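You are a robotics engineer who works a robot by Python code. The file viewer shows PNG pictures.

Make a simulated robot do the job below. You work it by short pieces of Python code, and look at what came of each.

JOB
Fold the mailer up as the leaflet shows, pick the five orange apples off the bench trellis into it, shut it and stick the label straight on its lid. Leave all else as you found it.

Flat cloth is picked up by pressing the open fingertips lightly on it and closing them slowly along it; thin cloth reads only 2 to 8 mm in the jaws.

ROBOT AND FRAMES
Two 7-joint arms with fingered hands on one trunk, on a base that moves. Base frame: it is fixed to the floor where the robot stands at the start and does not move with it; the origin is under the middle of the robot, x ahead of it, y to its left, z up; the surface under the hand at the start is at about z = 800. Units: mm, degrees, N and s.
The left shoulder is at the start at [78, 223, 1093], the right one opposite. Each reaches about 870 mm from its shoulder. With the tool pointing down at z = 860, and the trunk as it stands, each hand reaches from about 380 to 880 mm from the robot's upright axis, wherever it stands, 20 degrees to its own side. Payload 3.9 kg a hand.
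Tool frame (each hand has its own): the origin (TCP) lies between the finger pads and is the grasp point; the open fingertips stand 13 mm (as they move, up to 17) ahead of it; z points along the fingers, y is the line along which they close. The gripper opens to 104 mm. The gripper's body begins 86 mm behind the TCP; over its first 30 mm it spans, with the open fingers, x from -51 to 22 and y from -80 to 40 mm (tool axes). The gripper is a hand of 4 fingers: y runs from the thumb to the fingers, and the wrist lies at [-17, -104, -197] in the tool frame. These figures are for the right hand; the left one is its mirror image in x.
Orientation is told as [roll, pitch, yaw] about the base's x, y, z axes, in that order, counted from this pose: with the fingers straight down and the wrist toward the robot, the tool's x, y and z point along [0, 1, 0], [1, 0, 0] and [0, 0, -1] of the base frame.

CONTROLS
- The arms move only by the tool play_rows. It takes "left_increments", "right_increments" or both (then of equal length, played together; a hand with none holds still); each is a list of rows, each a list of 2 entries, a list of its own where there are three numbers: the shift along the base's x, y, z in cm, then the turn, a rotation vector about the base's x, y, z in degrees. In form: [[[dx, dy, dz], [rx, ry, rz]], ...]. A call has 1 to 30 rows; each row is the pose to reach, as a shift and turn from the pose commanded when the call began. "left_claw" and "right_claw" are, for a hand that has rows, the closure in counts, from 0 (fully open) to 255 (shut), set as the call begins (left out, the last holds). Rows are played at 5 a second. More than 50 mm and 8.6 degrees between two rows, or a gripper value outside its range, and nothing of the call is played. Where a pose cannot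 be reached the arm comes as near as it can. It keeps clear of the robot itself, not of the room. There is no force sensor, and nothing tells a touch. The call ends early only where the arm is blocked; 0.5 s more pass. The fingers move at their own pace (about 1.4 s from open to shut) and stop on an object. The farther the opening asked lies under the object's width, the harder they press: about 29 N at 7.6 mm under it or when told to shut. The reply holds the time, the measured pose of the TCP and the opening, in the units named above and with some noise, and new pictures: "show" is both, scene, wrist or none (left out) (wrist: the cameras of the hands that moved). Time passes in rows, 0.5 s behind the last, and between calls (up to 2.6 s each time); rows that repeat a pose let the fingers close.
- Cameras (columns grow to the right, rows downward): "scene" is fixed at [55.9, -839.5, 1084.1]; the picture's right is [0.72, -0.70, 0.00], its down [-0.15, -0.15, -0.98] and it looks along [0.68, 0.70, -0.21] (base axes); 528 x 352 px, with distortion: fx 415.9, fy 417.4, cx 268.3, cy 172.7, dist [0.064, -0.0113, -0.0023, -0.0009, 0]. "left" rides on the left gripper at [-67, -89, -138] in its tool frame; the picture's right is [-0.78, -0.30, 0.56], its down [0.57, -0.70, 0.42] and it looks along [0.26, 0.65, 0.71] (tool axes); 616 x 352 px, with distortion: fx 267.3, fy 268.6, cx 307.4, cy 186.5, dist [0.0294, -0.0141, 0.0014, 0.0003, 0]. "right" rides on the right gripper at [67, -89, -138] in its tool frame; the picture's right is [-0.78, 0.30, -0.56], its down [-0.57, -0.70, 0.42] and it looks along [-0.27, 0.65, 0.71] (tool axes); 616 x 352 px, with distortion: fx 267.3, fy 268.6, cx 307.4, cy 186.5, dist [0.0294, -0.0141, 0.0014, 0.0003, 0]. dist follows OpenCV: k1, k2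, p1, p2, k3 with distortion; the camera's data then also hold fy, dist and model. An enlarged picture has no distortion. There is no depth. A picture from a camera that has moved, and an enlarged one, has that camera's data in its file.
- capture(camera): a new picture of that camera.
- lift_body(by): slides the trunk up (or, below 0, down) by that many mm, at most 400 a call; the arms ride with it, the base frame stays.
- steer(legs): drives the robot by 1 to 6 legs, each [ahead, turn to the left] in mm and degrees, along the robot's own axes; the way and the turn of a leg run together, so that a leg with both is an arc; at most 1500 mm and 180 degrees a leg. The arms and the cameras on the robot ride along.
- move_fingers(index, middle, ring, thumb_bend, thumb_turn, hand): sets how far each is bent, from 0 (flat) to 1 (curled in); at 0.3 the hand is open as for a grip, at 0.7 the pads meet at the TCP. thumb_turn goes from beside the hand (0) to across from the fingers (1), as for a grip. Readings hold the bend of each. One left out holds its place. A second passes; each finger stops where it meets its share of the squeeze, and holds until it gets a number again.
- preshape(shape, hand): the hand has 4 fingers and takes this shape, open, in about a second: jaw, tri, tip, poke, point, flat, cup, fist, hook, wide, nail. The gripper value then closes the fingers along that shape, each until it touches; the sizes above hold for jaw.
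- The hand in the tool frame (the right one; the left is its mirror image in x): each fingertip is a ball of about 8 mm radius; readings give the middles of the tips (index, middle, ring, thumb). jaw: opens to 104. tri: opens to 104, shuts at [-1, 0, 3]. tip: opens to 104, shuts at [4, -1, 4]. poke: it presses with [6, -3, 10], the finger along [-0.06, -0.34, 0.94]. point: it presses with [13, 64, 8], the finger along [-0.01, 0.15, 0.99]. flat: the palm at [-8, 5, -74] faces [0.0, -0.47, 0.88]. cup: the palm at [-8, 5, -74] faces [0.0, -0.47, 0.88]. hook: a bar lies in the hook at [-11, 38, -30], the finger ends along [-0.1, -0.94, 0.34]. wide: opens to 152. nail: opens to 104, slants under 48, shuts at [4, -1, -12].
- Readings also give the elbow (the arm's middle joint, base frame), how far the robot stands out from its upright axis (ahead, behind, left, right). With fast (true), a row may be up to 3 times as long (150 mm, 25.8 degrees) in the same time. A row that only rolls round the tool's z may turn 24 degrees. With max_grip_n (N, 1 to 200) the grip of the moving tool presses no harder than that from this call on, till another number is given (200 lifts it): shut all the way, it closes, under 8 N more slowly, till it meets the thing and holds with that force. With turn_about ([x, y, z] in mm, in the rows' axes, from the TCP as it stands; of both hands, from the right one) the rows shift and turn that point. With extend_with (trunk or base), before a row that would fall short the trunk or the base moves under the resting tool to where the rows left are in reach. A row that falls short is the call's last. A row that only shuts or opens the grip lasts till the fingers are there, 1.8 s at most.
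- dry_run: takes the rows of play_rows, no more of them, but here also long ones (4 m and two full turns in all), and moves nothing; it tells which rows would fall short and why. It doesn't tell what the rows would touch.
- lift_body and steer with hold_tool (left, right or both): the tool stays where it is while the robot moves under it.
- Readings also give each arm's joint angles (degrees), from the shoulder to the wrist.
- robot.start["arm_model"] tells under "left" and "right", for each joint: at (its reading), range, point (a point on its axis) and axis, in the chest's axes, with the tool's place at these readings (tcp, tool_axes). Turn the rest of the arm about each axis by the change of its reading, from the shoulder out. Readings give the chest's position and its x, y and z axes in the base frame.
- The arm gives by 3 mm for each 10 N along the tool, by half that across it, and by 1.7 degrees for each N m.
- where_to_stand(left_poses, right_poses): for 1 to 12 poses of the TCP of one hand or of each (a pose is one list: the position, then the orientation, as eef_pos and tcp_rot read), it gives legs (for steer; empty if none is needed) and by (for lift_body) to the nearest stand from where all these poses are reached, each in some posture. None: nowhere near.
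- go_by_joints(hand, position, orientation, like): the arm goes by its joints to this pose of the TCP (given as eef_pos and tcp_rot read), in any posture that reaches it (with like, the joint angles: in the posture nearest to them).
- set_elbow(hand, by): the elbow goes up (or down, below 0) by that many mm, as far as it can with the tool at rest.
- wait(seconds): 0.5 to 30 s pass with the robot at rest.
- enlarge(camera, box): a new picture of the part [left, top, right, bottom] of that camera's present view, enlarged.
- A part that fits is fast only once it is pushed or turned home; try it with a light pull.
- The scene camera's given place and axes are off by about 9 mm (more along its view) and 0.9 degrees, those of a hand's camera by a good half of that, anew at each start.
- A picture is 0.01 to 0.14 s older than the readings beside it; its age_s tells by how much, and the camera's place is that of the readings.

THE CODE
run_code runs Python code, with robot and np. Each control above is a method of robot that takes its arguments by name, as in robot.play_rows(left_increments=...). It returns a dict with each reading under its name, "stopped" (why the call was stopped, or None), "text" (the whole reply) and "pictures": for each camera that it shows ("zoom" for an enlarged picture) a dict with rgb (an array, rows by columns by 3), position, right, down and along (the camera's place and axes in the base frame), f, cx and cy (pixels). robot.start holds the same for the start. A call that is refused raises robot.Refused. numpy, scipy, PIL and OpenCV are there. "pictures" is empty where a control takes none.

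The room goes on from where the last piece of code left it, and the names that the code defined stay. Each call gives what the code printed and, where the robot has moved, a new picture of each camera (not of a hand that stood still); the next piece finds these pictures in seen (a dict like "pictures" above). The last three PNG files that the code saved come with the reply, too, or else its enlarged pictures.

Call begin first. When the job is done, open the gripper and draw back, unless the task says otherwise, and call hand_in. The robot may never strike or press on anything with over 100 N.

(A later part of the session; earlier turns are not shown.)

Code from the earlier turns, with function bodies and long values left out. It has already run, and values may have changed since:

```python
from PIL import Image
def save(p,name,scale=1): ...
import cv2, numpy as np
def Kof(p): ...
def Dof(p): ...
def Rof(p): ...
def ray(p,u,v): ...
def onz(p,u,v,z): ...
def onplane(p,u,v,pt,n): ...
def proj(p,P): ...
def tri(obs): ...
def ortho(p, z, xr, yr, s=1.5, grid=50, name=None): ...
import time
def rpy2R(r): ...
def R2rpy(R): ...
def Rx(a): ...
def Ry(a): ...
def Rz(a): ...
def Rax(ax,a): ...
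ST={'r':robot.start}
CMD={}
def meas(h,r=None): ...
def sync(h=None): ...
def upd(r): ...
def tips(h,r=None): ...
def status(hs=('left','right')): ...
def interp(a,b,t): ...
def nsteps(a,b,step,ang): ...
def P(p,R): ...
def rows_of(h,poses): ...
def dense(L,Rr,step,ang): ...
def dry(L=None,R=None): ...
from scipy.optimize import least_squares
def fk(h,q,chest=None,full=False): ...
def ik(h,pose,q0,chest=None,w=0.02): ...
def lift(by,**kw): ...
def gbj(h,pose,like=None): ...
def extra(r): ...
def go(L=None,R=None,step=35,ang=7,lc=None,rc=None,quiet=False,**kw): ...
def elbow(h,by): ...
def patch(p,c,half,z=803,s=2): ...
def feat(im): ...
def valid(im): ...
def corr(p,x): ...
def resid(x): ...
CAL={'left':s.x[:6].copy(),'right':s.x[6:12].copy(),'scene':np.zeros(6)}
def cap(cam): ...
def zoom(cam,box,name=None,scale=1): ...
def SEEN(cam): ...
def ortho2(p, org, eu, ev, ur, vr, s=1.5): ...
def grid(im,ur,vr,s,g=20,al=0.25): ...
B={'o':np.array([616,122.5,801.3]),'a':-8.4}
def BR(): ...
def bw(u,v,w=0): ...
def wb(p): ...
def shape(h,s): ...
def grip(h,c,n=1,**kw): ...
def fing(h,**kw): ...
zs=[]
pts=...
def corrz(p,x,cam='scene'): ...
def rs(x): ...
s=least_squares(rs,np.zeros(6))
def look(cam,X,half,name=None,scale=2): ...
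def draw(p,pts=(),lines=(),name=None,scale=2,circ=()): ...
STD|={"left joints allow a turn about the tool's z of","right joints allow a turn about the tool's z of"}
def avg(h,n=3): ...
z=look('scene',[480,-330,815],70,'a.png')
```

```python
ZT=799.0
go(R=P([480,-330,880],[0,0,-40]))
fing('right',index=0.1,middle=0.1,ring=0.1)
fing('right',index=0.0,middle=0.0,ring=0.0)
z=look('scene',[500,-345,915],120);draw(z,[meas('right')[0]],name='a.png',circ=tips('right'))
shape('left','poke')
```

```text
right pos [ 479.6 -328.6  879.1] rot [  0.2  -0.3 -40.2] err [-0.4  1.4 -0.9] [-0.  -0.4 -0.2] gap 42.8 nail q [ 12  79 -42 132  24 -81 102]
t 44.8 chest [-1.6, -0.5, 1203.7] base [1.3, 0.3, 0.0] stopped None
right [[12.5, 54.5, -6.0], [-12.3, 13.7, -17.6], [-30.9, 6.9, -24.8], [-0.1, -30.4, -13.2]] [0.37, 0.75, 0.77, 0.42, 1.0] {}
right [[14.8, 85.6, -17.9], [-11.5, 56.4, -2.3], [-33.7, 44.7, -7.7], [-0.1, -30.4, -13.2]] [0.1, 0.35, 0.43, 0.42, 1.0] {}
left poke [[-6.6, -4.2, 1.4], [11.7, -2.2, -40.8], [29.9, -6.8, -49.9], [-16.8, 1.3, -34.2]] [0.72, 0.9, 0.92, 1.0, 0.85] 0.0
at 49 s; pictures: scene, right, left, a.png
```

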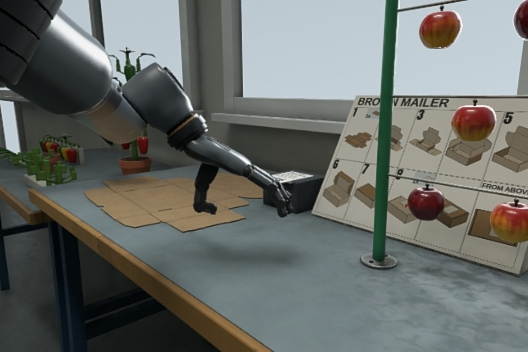

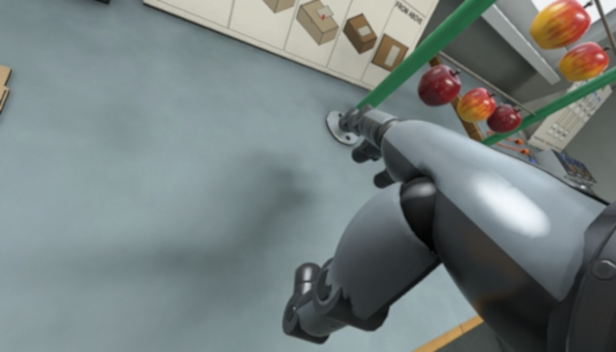

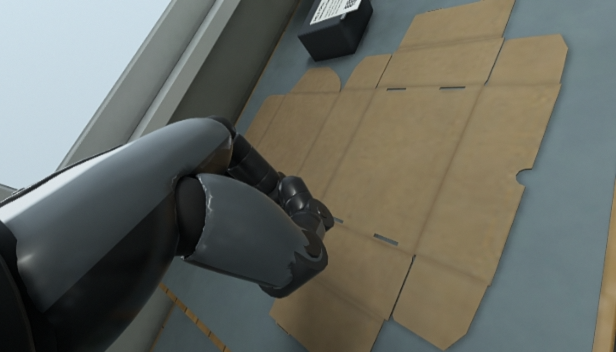

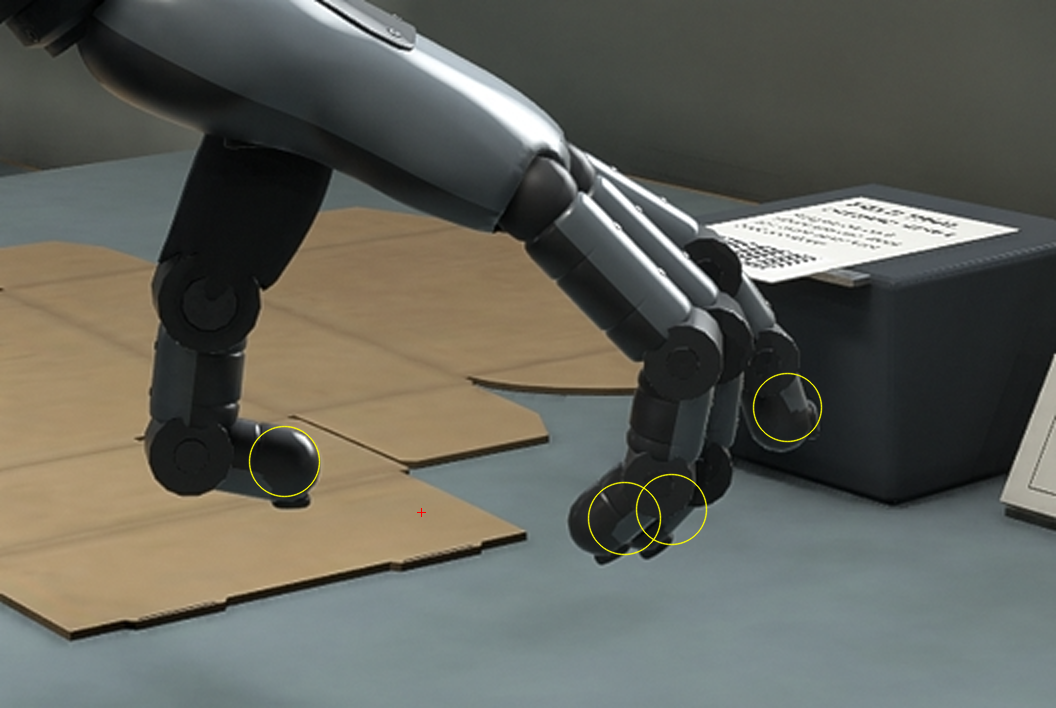

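```python
fing('right',index=0.0,middle=0.0,ring=0.0)
r=upd(robot.wait(seconds=1));print(r['right_fingertips'],r['left_fingertips'])
z=look('scene',[500,-345,915],120);draw(z,[meas('right')[0]],name='a.png',circ=tips('right'))
go(L=P([600,200,900],[0,0,-45]),R=P([460,-330,1050],[0,0,-10]))
z=look('scene',[590,210,950],150);draw(z,[meas('left')[0]],name='b.png',circ=tips('left'));
```

```text
right [[16.7, 95.0, -24.3], [-11.5, 105.8, -18.5], [-39.5, 97.0, -24.0], [-0.1, -30.4, -13.2]] [0.0, 0.0, 0.0, 0.41, 1.0] {}
[[16.7, 95.0, -24.3], [-11.5, 105.8, -18.5], [-39.5, 97.0, -24.0], [-0.1, -30.4, -13.2]] [[-6.7, -9.7, -1.8], [10.7, -3.1, -46.3], [29.8, -7.0, -54.4], [-16.3, -1.5, -34.4]]
left pos [601.8 199.3 898.4] rot [  0.   -0.2 -44.8] err [ 1.8 -0.7 -1.6] [-0.1 -0.1  0.2] gap 0.0 poke q [ 27  50 -27 105  63 -65  -8]
right pos [ 456.9 -327.5 1049. ] rot [ 0.   0.1 -9.8] err [-3.1  2.5 -1. ] [0.  0.1 0.2] gap 111.8 fingers q [ -4  65  12 143  50 -91  50]
t 53.7 chest [0.1, 0.8, 1201.5] base [1.3, 0.3, 0.0] stopped None
at 54 s; pictures: scene, right, left, a.png, b.png
```

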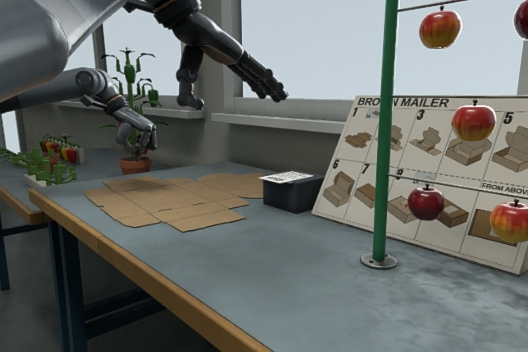

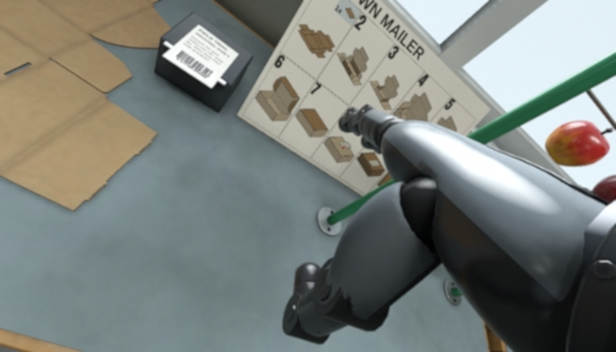

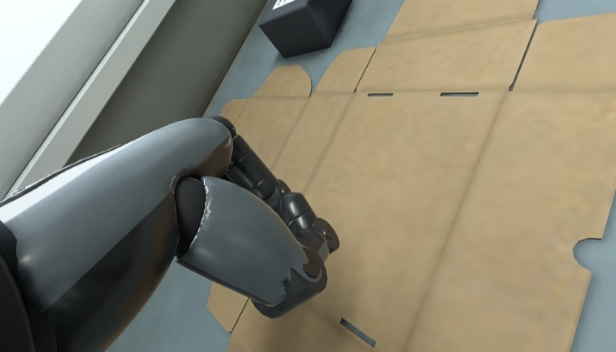

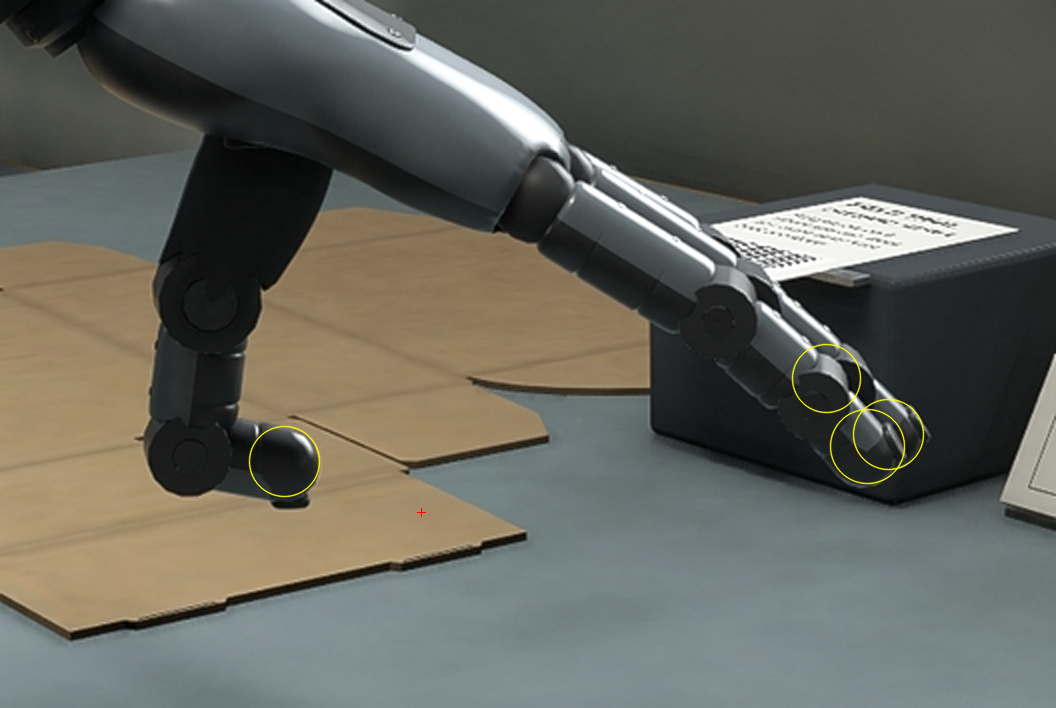

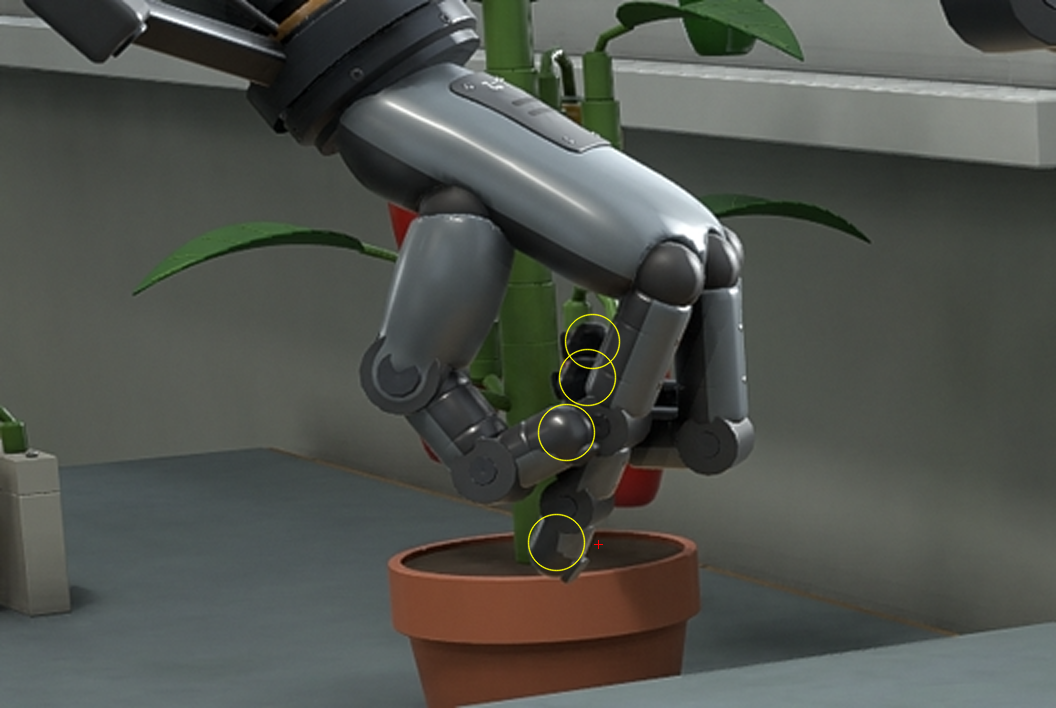

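```python
def RB(r=0,p=0,y=0): return BR()@rpy2R([r,p,y])
def TP(tp,w,R): return (np.array(w,float)-R@np.array(tp,float),R)
def tipv(h,i): return np.array(ST['r'][h+'_fingertips'][i],float)
B['o'][2]=802.0   # w=0: top of the flat board; bench is at w=-3
RL=RB(0,-25,-75); lt=tipv('left',0)
RR=RB(0,0,0); rt=tipv('right',3)
go(L=TP(lt,bw(10,70,40),RL),R=TP(rt,bw(-175,-45,70),RR))
go(L=TP(lt,bw(10,70,14),RL),R=TP(rt,bw(-175,-45,16),RR))
for w in [10,8,6]:
    go(L=TP(lt,bw(10,70,w),RL),quiet=True); print(w,wb(tips('left')[0]),tipv('left',0))
for w in [10,8,6.5]:
    go(R=TP(rt,bw(-175,-45,w),RR),quiet=True); print(w,wb(tips('right')[3]),tipv('right',3))
z=look('scene',bw(-165,-45,10),60);draw(z,name='a.png',circ=tips('right'))
z=look('left',bw(-165,-45,10),60);draw(z,name='b.png',circ=tips('right'));
```

```text
left pos [645.7 181.7 843.8] rot [  0.3 -24.9 -83.5] err [ 1.8  0.1 -0.7] [ 0.1 -0.3  0. ] gap 0.0 poke q [ 43  33 -19  53 102 -80 -84]
right pos [464.1  99.9 857.4] rot [-0.1  0.1 -8.2] err [-2.3  0.7 -1.4] [-0.1  0.1  0.2] gap 111.8 fingers q [ 28   4 -63  99 -10 -99  76]
t 57.3 chest [0.1, 0.3, 1201.7] base [1.3, 0.3, 0.0] stopped None
left pos [644.5 181.6 817.4] rot [  0.2 -24.9 -83.6] err [ 0.6  0.  -1.1] [ 0.1 -0.2 -0.1] gap 0.0 poke q [ 44  31 -19  47 102 -80 -88]
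right pos [468.   97.9 804. ] rot [-0.1  0.1 -8.2] err [ 1.6 -1.3 -0.8] [-0.1  0.1  0.2] gap 111.8 fingers q [ 26   5 -66  94 -11 -92  80]
t 58.2 chest [0.1, 0.2, 1201.1] base [1.3, 0.3, 0.0] stopped None
10 [10.9 71.   8.9] [-6.7 -9.7 -1.8]
8 [13.9 69.6  7.7] [-5.7 -9.5  0.3]
6 [14.7 53.6  7.4] [-6.7  6.8  4.8]
10 [-175.1  -46.7   10.9] [ -0.1 -30.4 -13.2]
8 [-176.6  -46.3    7.3] [ -0.1 -30.4 -13.2]
6.5 [-175.5  -46.5    6.3] [ -0.1 -30.4 -13.2]
at 63 s; pictures: scene, right, left, a.png, b.png
```

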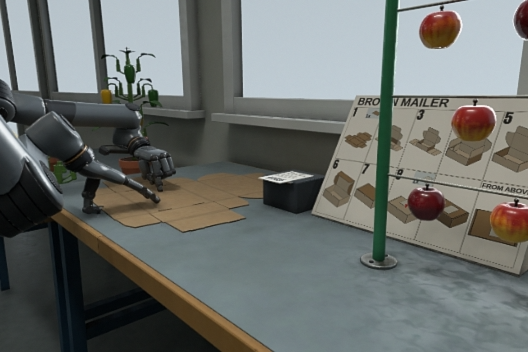

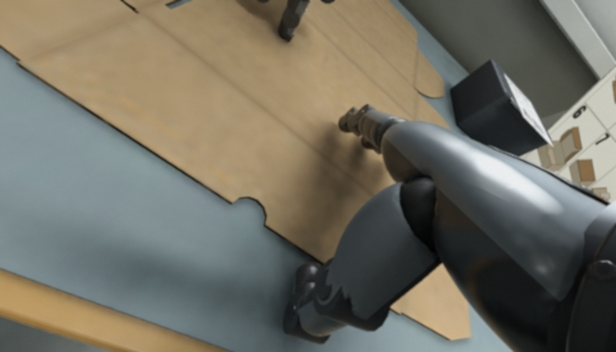

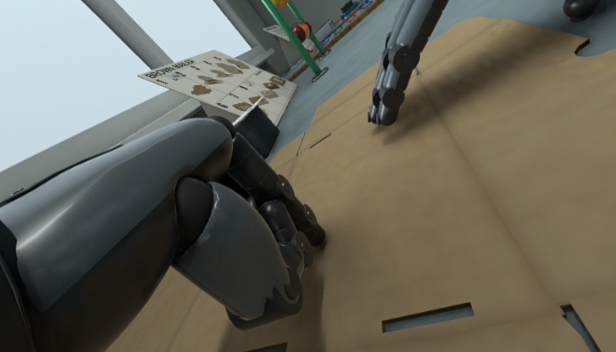

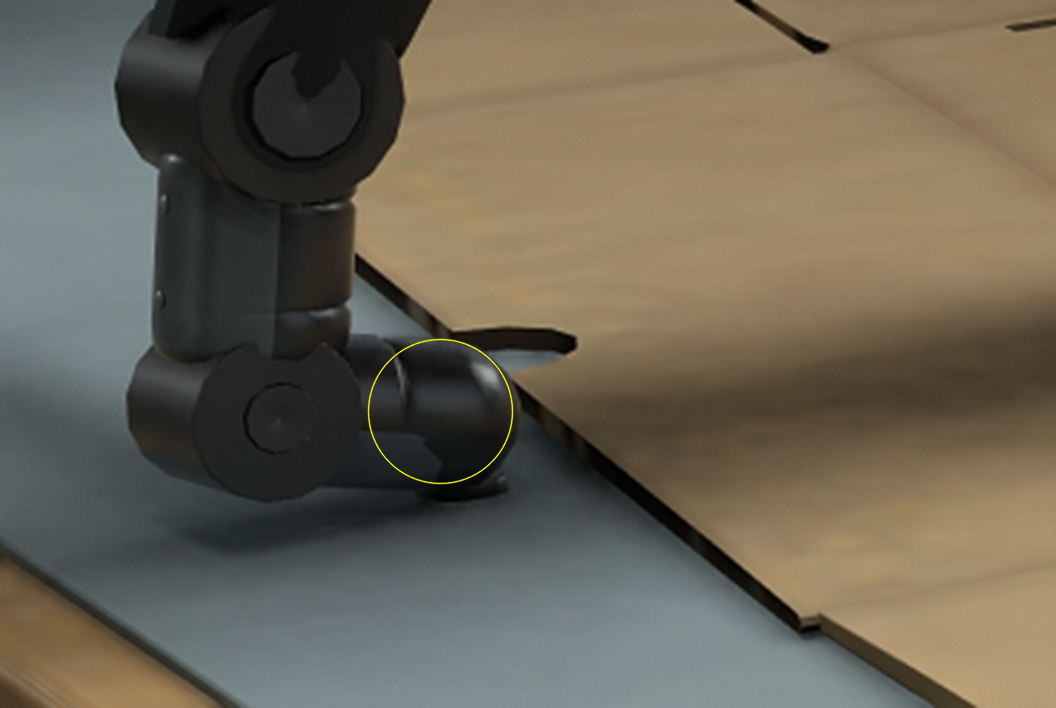

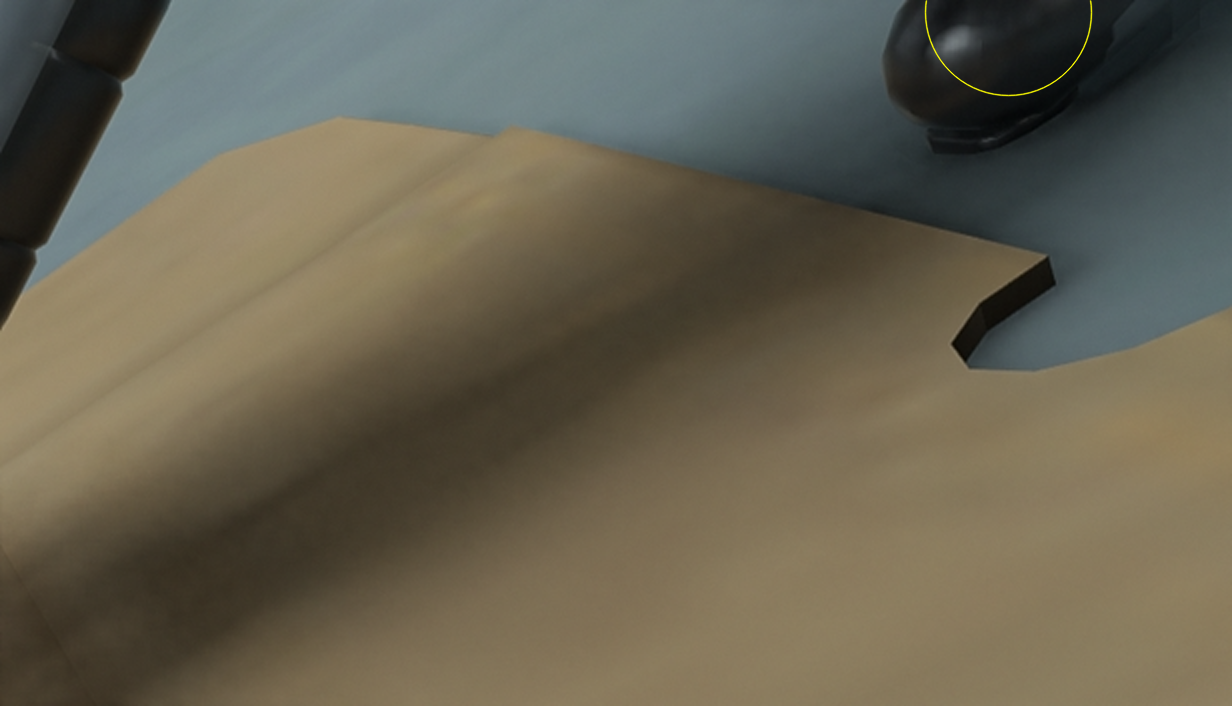

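```python
def T(h,i): return wb(tips(h)[i])
go(L=TP(lt,bw(10,70,4),RL),R=TP(rt,bw(-175,-45,5.5),RR),quiet=True); print(T('left',0),tipv('left',0),T('right',3),tipv('right',3))
for u in [-169,-165,-162]:
    go(R=TP(rt,bw(u,-45,5.5),RR),quiet=True,step=3); print(u,T('left',0),T('right',3),tipv('right',3))
z=look('scene',bw(-165,-45,10),60);draw(z,name='a.png',circ=tips('right'),lines=[[bw(-159,122),bw(-159,-122)]])
z=look('left',bw(-165,-45,10),60);draw(z,name='b.png',circ=tips('right'),scale=1.5);
```

```text
[15.1 58.2  7.7] [-6.7  0.6  2.9] [-176.1  -45.6    7.3] [ -0.1 -30.4 -13.2]
-169 [15.2 57.9  7.9] [-170.3  -45.2    6.8] [ -0.1 -30.4 -13.2]
-165 [15.5 57.   7.6] [-165.4  -44.6    6.7] [  0.4 -30.8 -12.7]
-162 [14.8 60.2  6.4] [-164.7  -46.     6. ] [ -0.3 -31.7 -12.4]
at 65 s; pictures: scene, right, a.png, b.png
```

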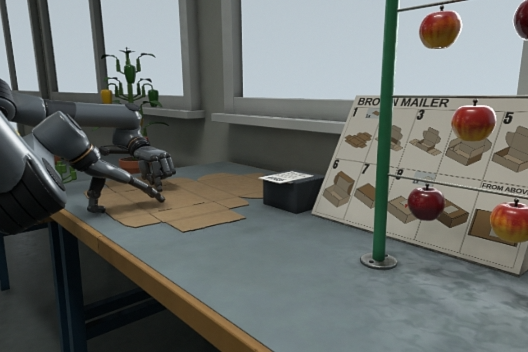

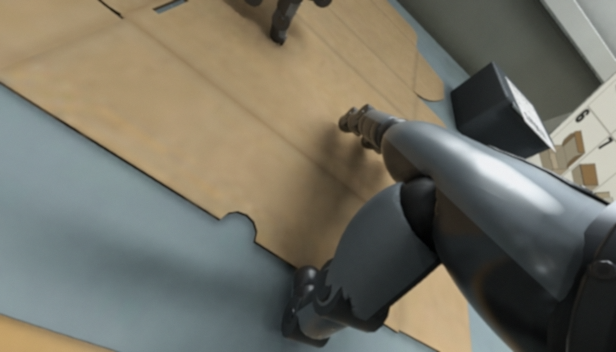

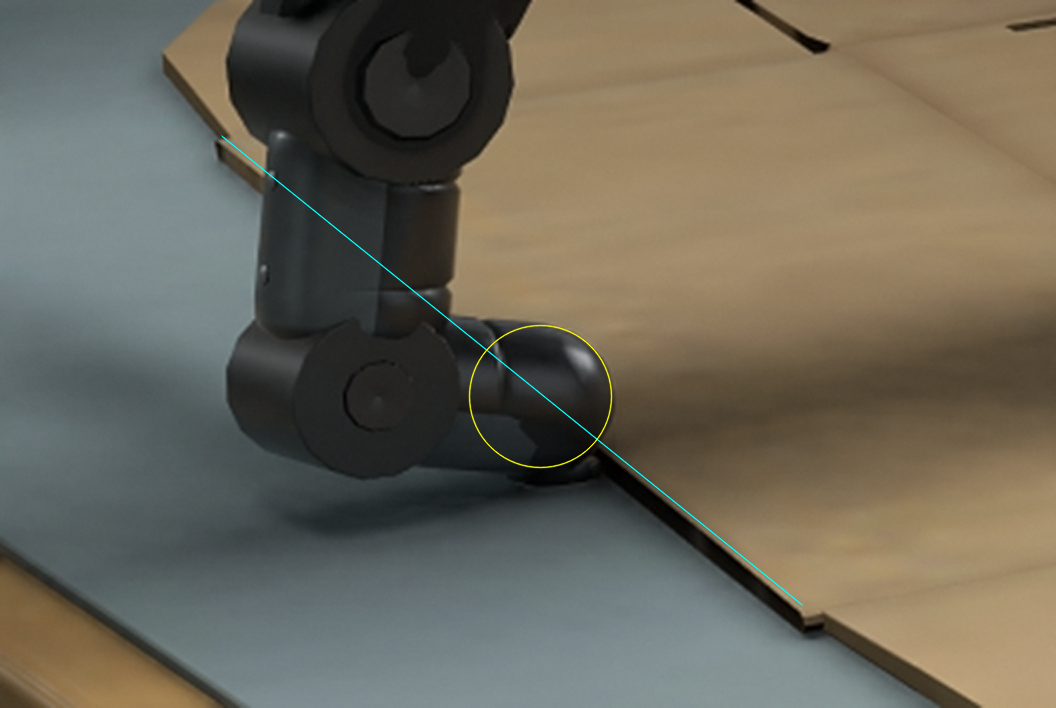

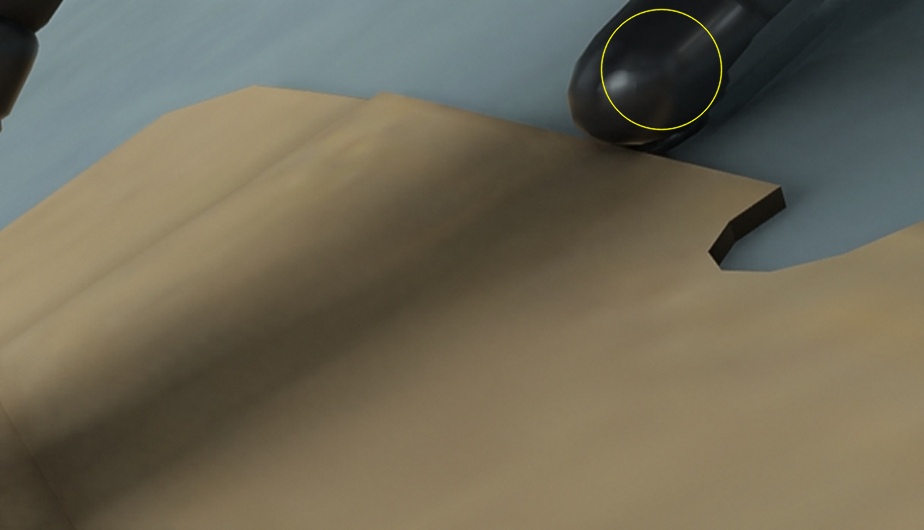

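```python
def farc(r,a,v): return bw(-81-r*np.cos(np.radians(a)),v,-1.5+r*np.sin(np.radians(a)))
go(R=[TP(rt,farc(81.3,a,-45),RR) for a in [7,9,12,15,18,21,25]],quiet=True,step=6); print(T('left',0),T('right',3),tipv('right',3))
z=look('scene',bw(-145,-45,20),100);draw(z,name='a.png',circ=tips('right'),lines=[[bw(-159,122),bw(-159,-122)]]);
```

```text
[15.9 59.7  7.4] [-154.8  -44.6   33.1] [  0.9 -30.9 -13.2]
at 68 s; pictures: scene, right, a.png
```

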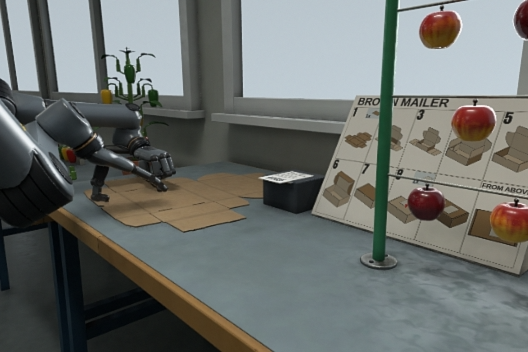

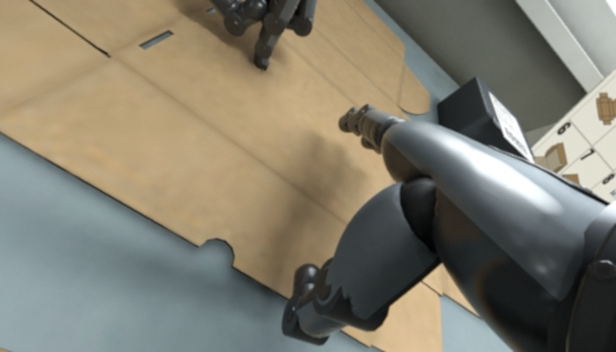

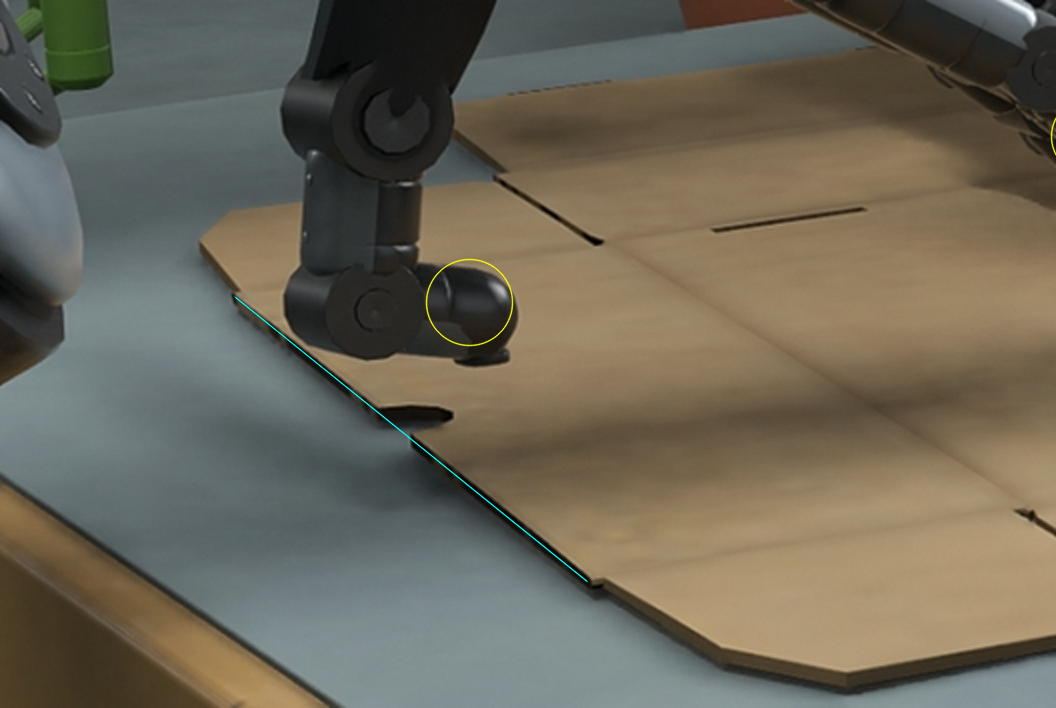

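```python
go(R=[TP(rt,bw(-174,-45,30),RR),TP(rt,bw(-174,-45,10),RR)],quiet=True)
go(R=TP(rt,bw(-174,-45,4.5),RR),quiet=True,step=3);print(T('right',3),tipv('right',3))
ims=[]
def snap(cam,X,half,sc=1):
    z=look(cam,X,half);return draw(z,scale=sc)
for u,w in [(-165,4.5),(-159.5,4.5),(-159.5,7),(-159.5,9),(-159.5,11),(-159.5,13)]:
    go(R=TP(rt,bw(u,-45,w),RR),quiet=True,step=2); print(u,w,T('left',0),T('right',3),tipv('right',3))
    ims.append(snap('scene',bw(-160,-45,5),30))
def sheet(ims,name,n=2):
    h=min(i.shape[0] for i in ims);w=min(i.shape[1] for i in ims);ims=[i[:h,:w] for i in ims]
    while len(ims)%n: ims.append(np.zeros_like(ims[0]))
    Image.fromarray(np.vstack([np.hstack(ims[i:i+n]) for i in range(0,len(ims),n)])).save(name)
sheet(ims,'a.png')
```

```text
[-173.7  -41.5    6.3] [  0.9 -30.9 -13.2]
-165 4.5 [16.  58.5  6.5] [-165.5  -42.7    6.5] [  0.9 -30.9 -13.2]
-159.5 4.5 [15.7 58.1  6.4] [-163.   -44.6    7.6] [  0.1 -31.7 -13.2]
-159.5 7 [14.5 57.5  6.3] [-163.1  -44.4    7.6] [  0.1 -31.7 -13.2]
-159.5 9 [14.9 57.4  6.2] [-161.6  -43.7    8. ] [  0.1 -31.7 -13.2]
-159.5 11 [15.  57.4  6.2] [-160.4  -45.6    8.6] [  0.1 -31.7 -13.2]
-159.5 13 [16.2 57.3  6.5] [-162.   -44.4   12.8] [  0.1 -31.7 -13.2]
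at 74 s; pictures: scene, right, a.png
```

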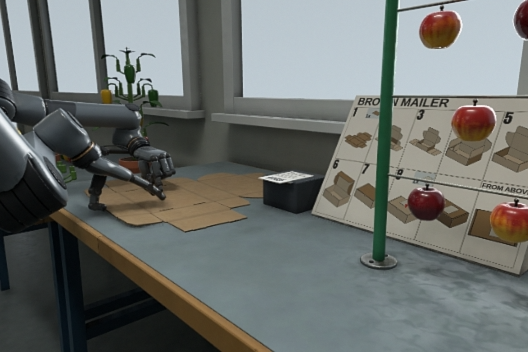

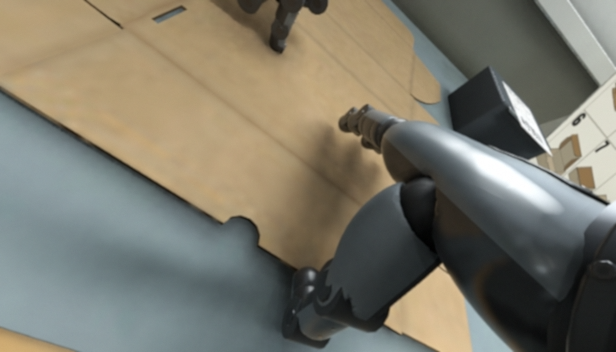

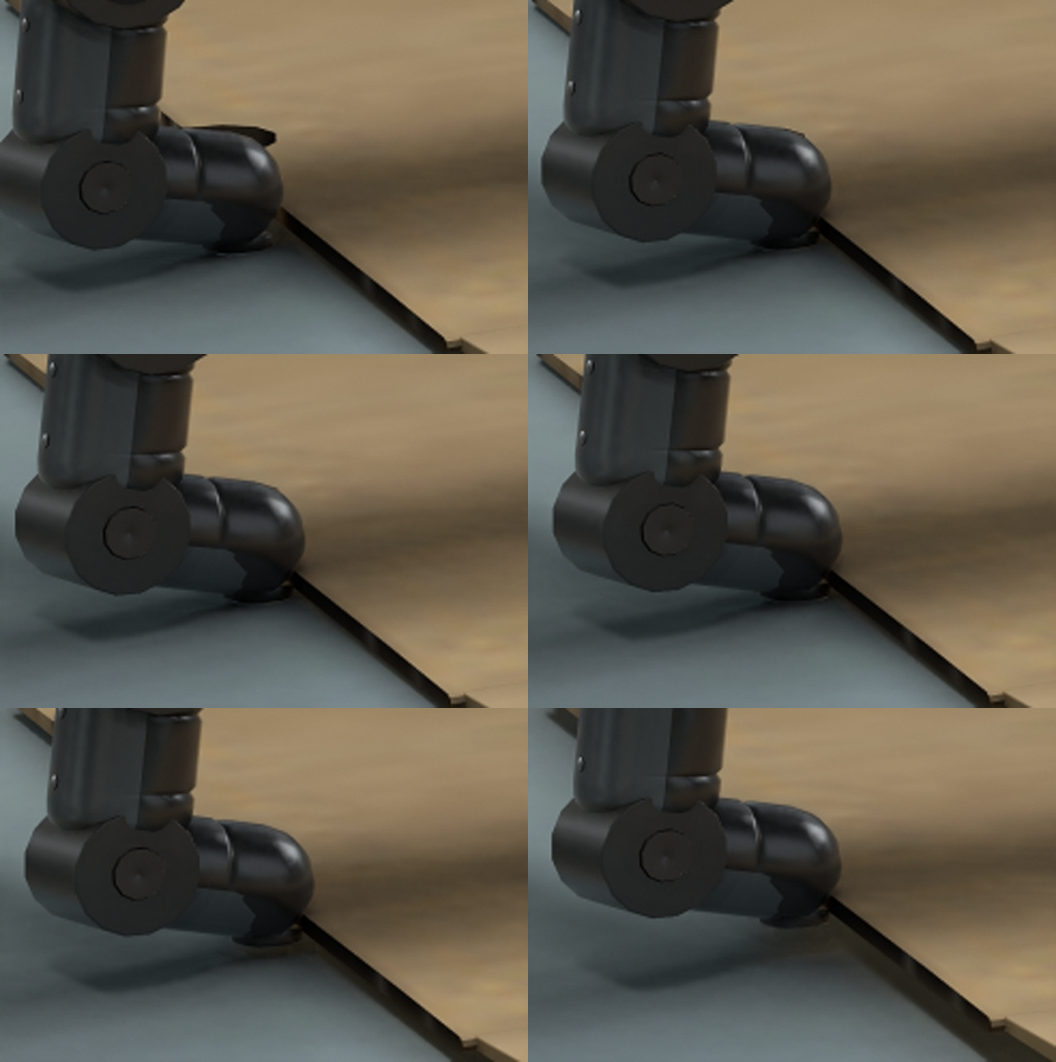

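```python
nt=rt+np.array([0,6.5,8.8])
def farc(r,a,v,h=-78): return bw(h-r*np.cos(np.radians(a)),v,-1.5+r*np.sin(np.radians(a)))
ims=[]
for aa in [[6,8,10],[12,14,16,18],[21,24,27,30],[33,36,39,42]]:
    go(R=[TP(nt,farc(75,a,-45),RR) for a in aa],quiet=True,step=6); print(aa[-1],T('left',0),T('right',3),wb(CMD['right'][0]+RR@rt),tipv('right',3))
    ims.append(snap('scene',bw(-140,-45,25),70))
sheet(ims,'a.png')
```

```text
10 [15.6 57.5  8.5] [-159.1  -45.8   18.9] [-158.4  -45.    20.3] [  0.1 -31.7 -13.2]
18 [16.9 56.9  6.9] [-159.1  -46.2   31. ] [-155.8  -45.    30.5] [ -0.2 -31.8 -12.1]
30 [16.3 57.9  8.6] [-155.2  -44.9   43.7] [-149.5  -45.    44.8] [ -0.5 -33.  -12.8]
42 [16.8 57.6  8.2] [-144.8  -44.7   56.9] [-140.2  -45.    57.5] [ -0.5 -33.  -12.8]
at 79 s; pictures: scene, right, a.png
```

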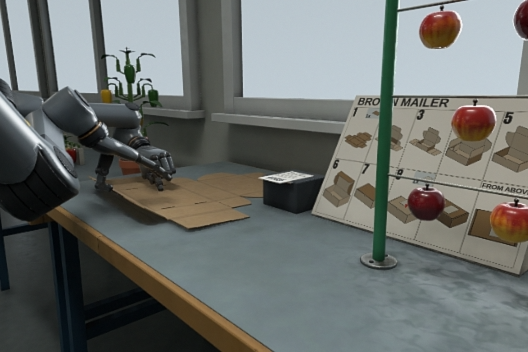

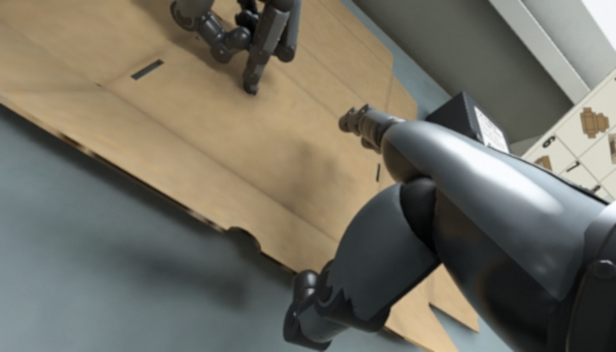

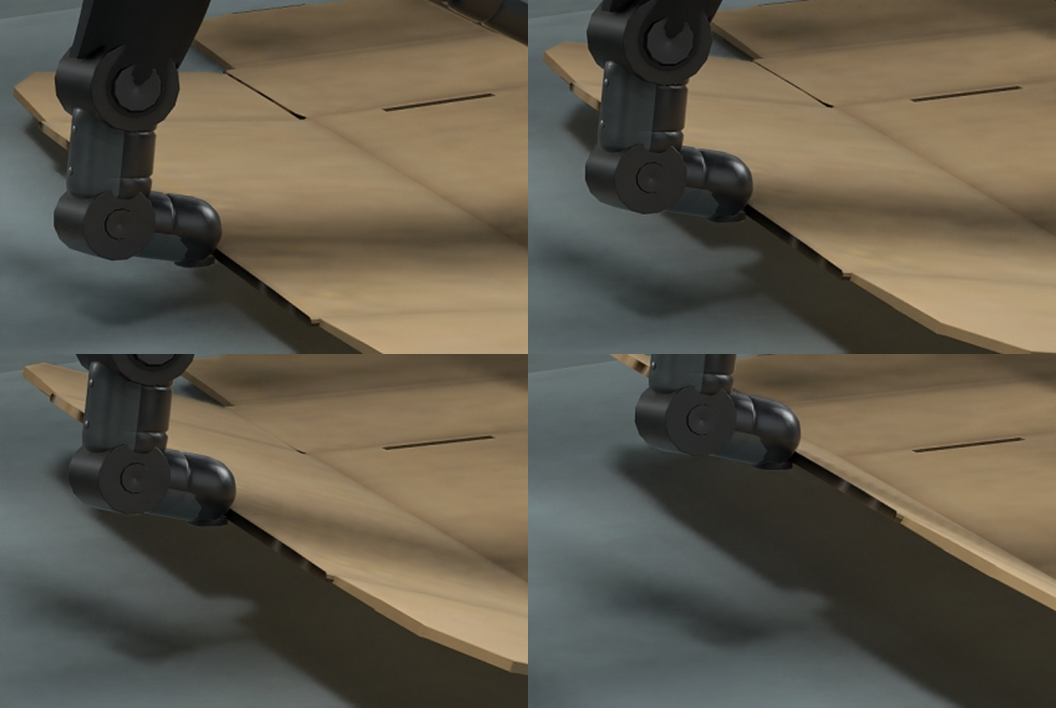

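```python
A0=dict(F=0,Bk=0,Lid=0,Tk=0,DL=0,DR=0,EFL=0,EFR=0,EBL=0,EBR=0,SL=0,SR=0,TL=0,TR=0,IL=0,IR=0)
ANG=dict(A0)
def H(pt,ax,a):
    M=np.eye(4);R=Rax(ax,a);pt=np.array(pt,float);M[:3,:3]=R;M[:3,3]=pt-R@pt;return M
def frames(A):
    F={'floor':np.eye(4)};w=-1.5
    F['F']=H([-81,0,w],[0,1,0],A['F']);F['Bk']=H([81,0,w],[0,-1,0],A['Bk'])
    F['Lid']=F['Bk']@H([159,0,w],[0,-1,0],A['Lid']);F['Tk']=F['Lid']@H([318,0,w],[0,-1,0],A['Tk'])
    for s,k in ((1,'L'),(-1,'R')):
        F['EF'+k]=F['F']@H([0,122*s,w],[s,0,0],A['EF'+k]);F['EB'+k]=F['Bk']@H([0,122*s,w],[s,0,0],A['EB'+k])
        F['D'+k]=F['Lid']@H([0,115*s,w],[s,0,0],A['D'+k])
        F['S'+k]=H([0,126*s,w],[s,0,0],A['S'+k]);F['T'+k]=F['S'+k]@H([0,204*s,w],[s,0,0],A['T'+k]);F['I'+k]=F['T'+k]@H([0,211*s,w],[s,0,0],A['I'+k])
    return F
POLY={'floor':[(-81,126),(81,126),(81,-126),(-81,-126)],'F':[(-81,122),(-159,122),(-159,11),(-149,0),(-159,-11),(-159,-122),(-81,-122)],'Bk':[(81,122),(159,122),(159,-122),(81,-122)],
 'Lid':[(159,115),(318,115),(318,-115),(159,-115)],'Tk':[(318,110),(378,110),(388,105),(392,95),(392,-95),(388,-105),(378,-110),(318,-110)]}
for s,k in ((1,'L'),(-1,'R')):
    e=[(84,122),(84,197),(88,200),(142,200),(154,176),(157,122)]
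    POLY['EB'+k]=[(a,b*s) for a,b in e];POLY['EF'+k]=[(-a,b*s) for a,b in e]
    POLY['D'+k]=[(a,b*s) for a,b in [(162,115),(166,131),(180,149),(200,166),(229,183),(290,183),(311,115)]]
    POLY['S'+k]=[(-82,126*s),(-82,204*s),(82,204*s),(82,126*s)]
    POLY['T'+k]=[(-79,204*s),(-79,211*s),(79,211*s),(79,204*s)]
    POLY['I'+k]=[(a,b*s) for a,b in [(-79,211),(-76,287),(-58,287),(-57,290),(-29,290),(-28,287),(28,287),(29,290),(57,290),(58,287),(76,287),(79,211)]]
def pp(k,u,v,w=0,A=None):
    M=frames(A or ANG)[k];return (M@np.array([u,v,w,1.]))[:3]
def model(A=None,keys=None,w=0):
    F=frames(A or ANG);out=[]
    for k,pl in POLY.items():
        if keys and k not in keys: continue
        Pn=np.array([[a,b,w,1] for a,b in pl+[pl[0]]],float)@F[k].T
        out.append([bw(*x[:3]) for x in Pn])
    if not keys or 'floor' in keys:
        for s in (1,-1):
            for t in (1,-1): out.append([bw(26*t,117*s),bw(60*t,117*s),bw(60*t,122*s),bw(26*t,122*s),bw(26*t,117*s)])
    return out
go(R=[TP(nt,farc(75.5,a,-45),RR) for a in [45,48,51,55]],quiet=True,step=6)
ANG['F']=55
z=look('scene',bw(-30,-45,20),260);draw(z,lines=model(),name='a.png')
go(R=[TP(nt,farc(85,55,-45),RR),TP(nt,farc(100,50,-45),RR)],quiet=True,step=6)
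ANG['F']=30
z=look('scene',bw(-30,-45,20),260);draw(z,lines=model(),name='b.png');
```

```text
at 82 s; pictures: scene, right, a.png, b.png
```

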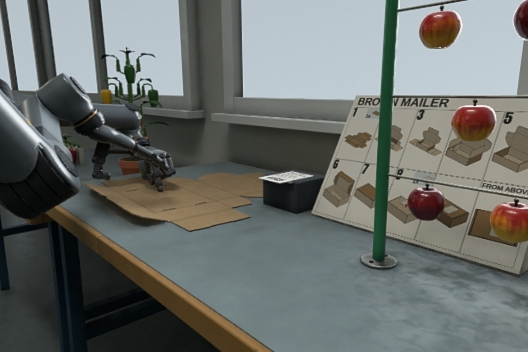

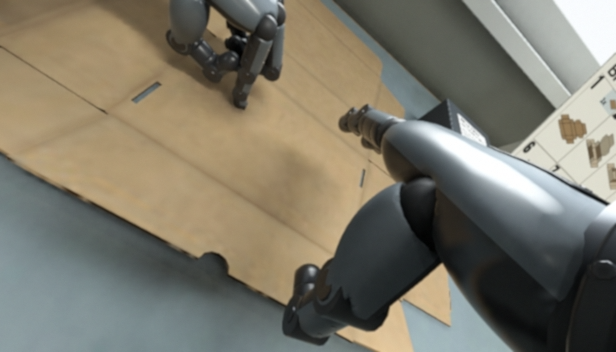

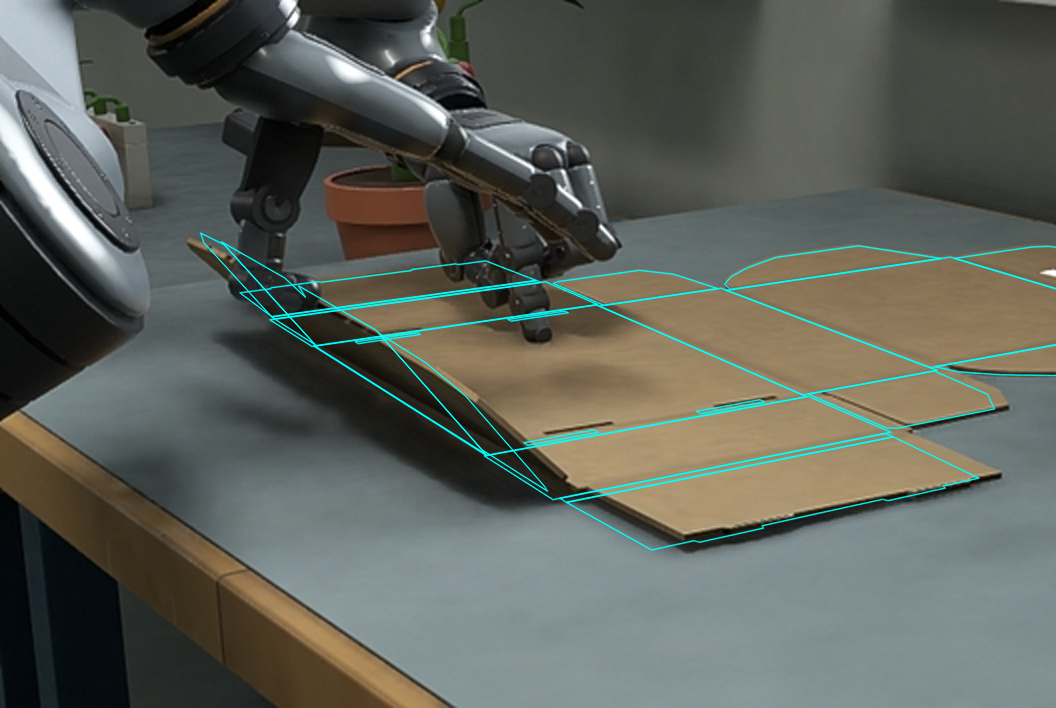

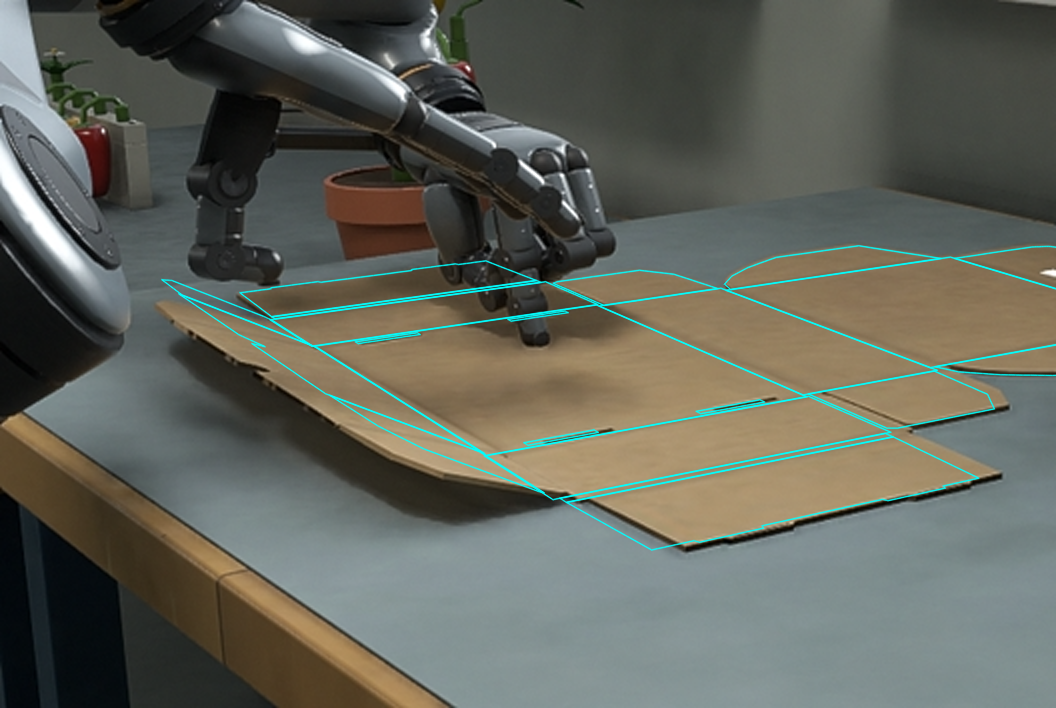

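```python
from scipy.optimize import minimize
def brown(p):
    im=cv2.GaussianBlur(p['rgb'].astype(np.float32),(0,0),0.7);s=im.sum(-1)+15
    b=(im[...,0]-im[...,2])/s; g=(im[...,0]-im[...,1])/s
    sc=np.clip((b-0.045)/0.07,-1,1)
    sc[(s<130)&(sc<0)]*=0.15
    sc[g>0.17]=0
    return sc
def silh(p,A):
    Hh,W=p['rgb'].shape[:2];m=np.zeros((Hh*2,W*2),np.uint8)
    for w in (0,-3):
      for L in model(A,w=w)[:len(POLY)]:
        L=np.array(L)
        if 'dist' in p and np.any(Dof(p)): L=np.concatenate([np.linspace(L[i],L[i+1],3,endpoint=False) for i in range(len(L)-1)])
        uv=proj(p,L);uv=uv[uv[:,0]>-5000]
        if len(uv)>2: cv2.fillPoly(m,[np.round((np.clip(uv,-3000,3000)*2+0.5)*16).astype(np.int32)],255,cv2.LINE_8,4)
    return cv2.resize(m,(W,Hh),interpolation=cv2.INTER_AREA).astype(np.float32)/255
def fitsil(ps,free=(),pose=True,steps=(4,2,1,0.5)):
    br=[brown(p) for p in ps];o0=B['o'].copy();a0=B['a']
    names=(['x','y','a'] if pose else [])+list(free)
    x=np.array(([o0[0],o0[1],a0] if pose else [])+[ANG[k] for k in free],float)
    sc=np.array(([1,1,0.3] if pose else [])+[1.5]*len(free))
    def setx(x):
        if pose: B['o'][0],B['o'][1],B['a']=x[:3]
        for k,v in zip(free,x[3 if pose else 0:]): ANG[k]=float(v)
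    def f(x):
        setx(x);return -sum((silh(p,ANG)*b).sum() for p,b in zip(ps,br))
    best=f(x)
    for st in steps:
        for it in range(12):
            imp=False
            dirs=list(np.eye(len(x)))
            if pose:
                for d in ([1,1,0],[1,-1,0],[1,0,1],[1,0,-1],[0,1,1],[0,1,-1]): dirs.append(np.r_[d,np.zeros(len(x)-3)])
            for d in dirs:
                for sg in (1,-1):
                    y=x+sg*st*sc*d;v=f(y)
                    if v<best: best=v;x=y;imp=True;break
            if not imp: break
    setx(x);print(dict(zip(names,np.round(x,1).tolist())))
t0=time.time()
zr=cap('right')
ANG['F']=20
fitsil([z,zr],['F']);print(time.time()-t0)
draw(z,lines=model(),name='a.png');draw(zr,lines=model(),name='b.png');
```

```text
{'x': 621.5, 'y': 123.0, 'a': -6.9, 'F': 18.5}
3.9244418144226074
at 82 s; pictures: a.png, b.png
```

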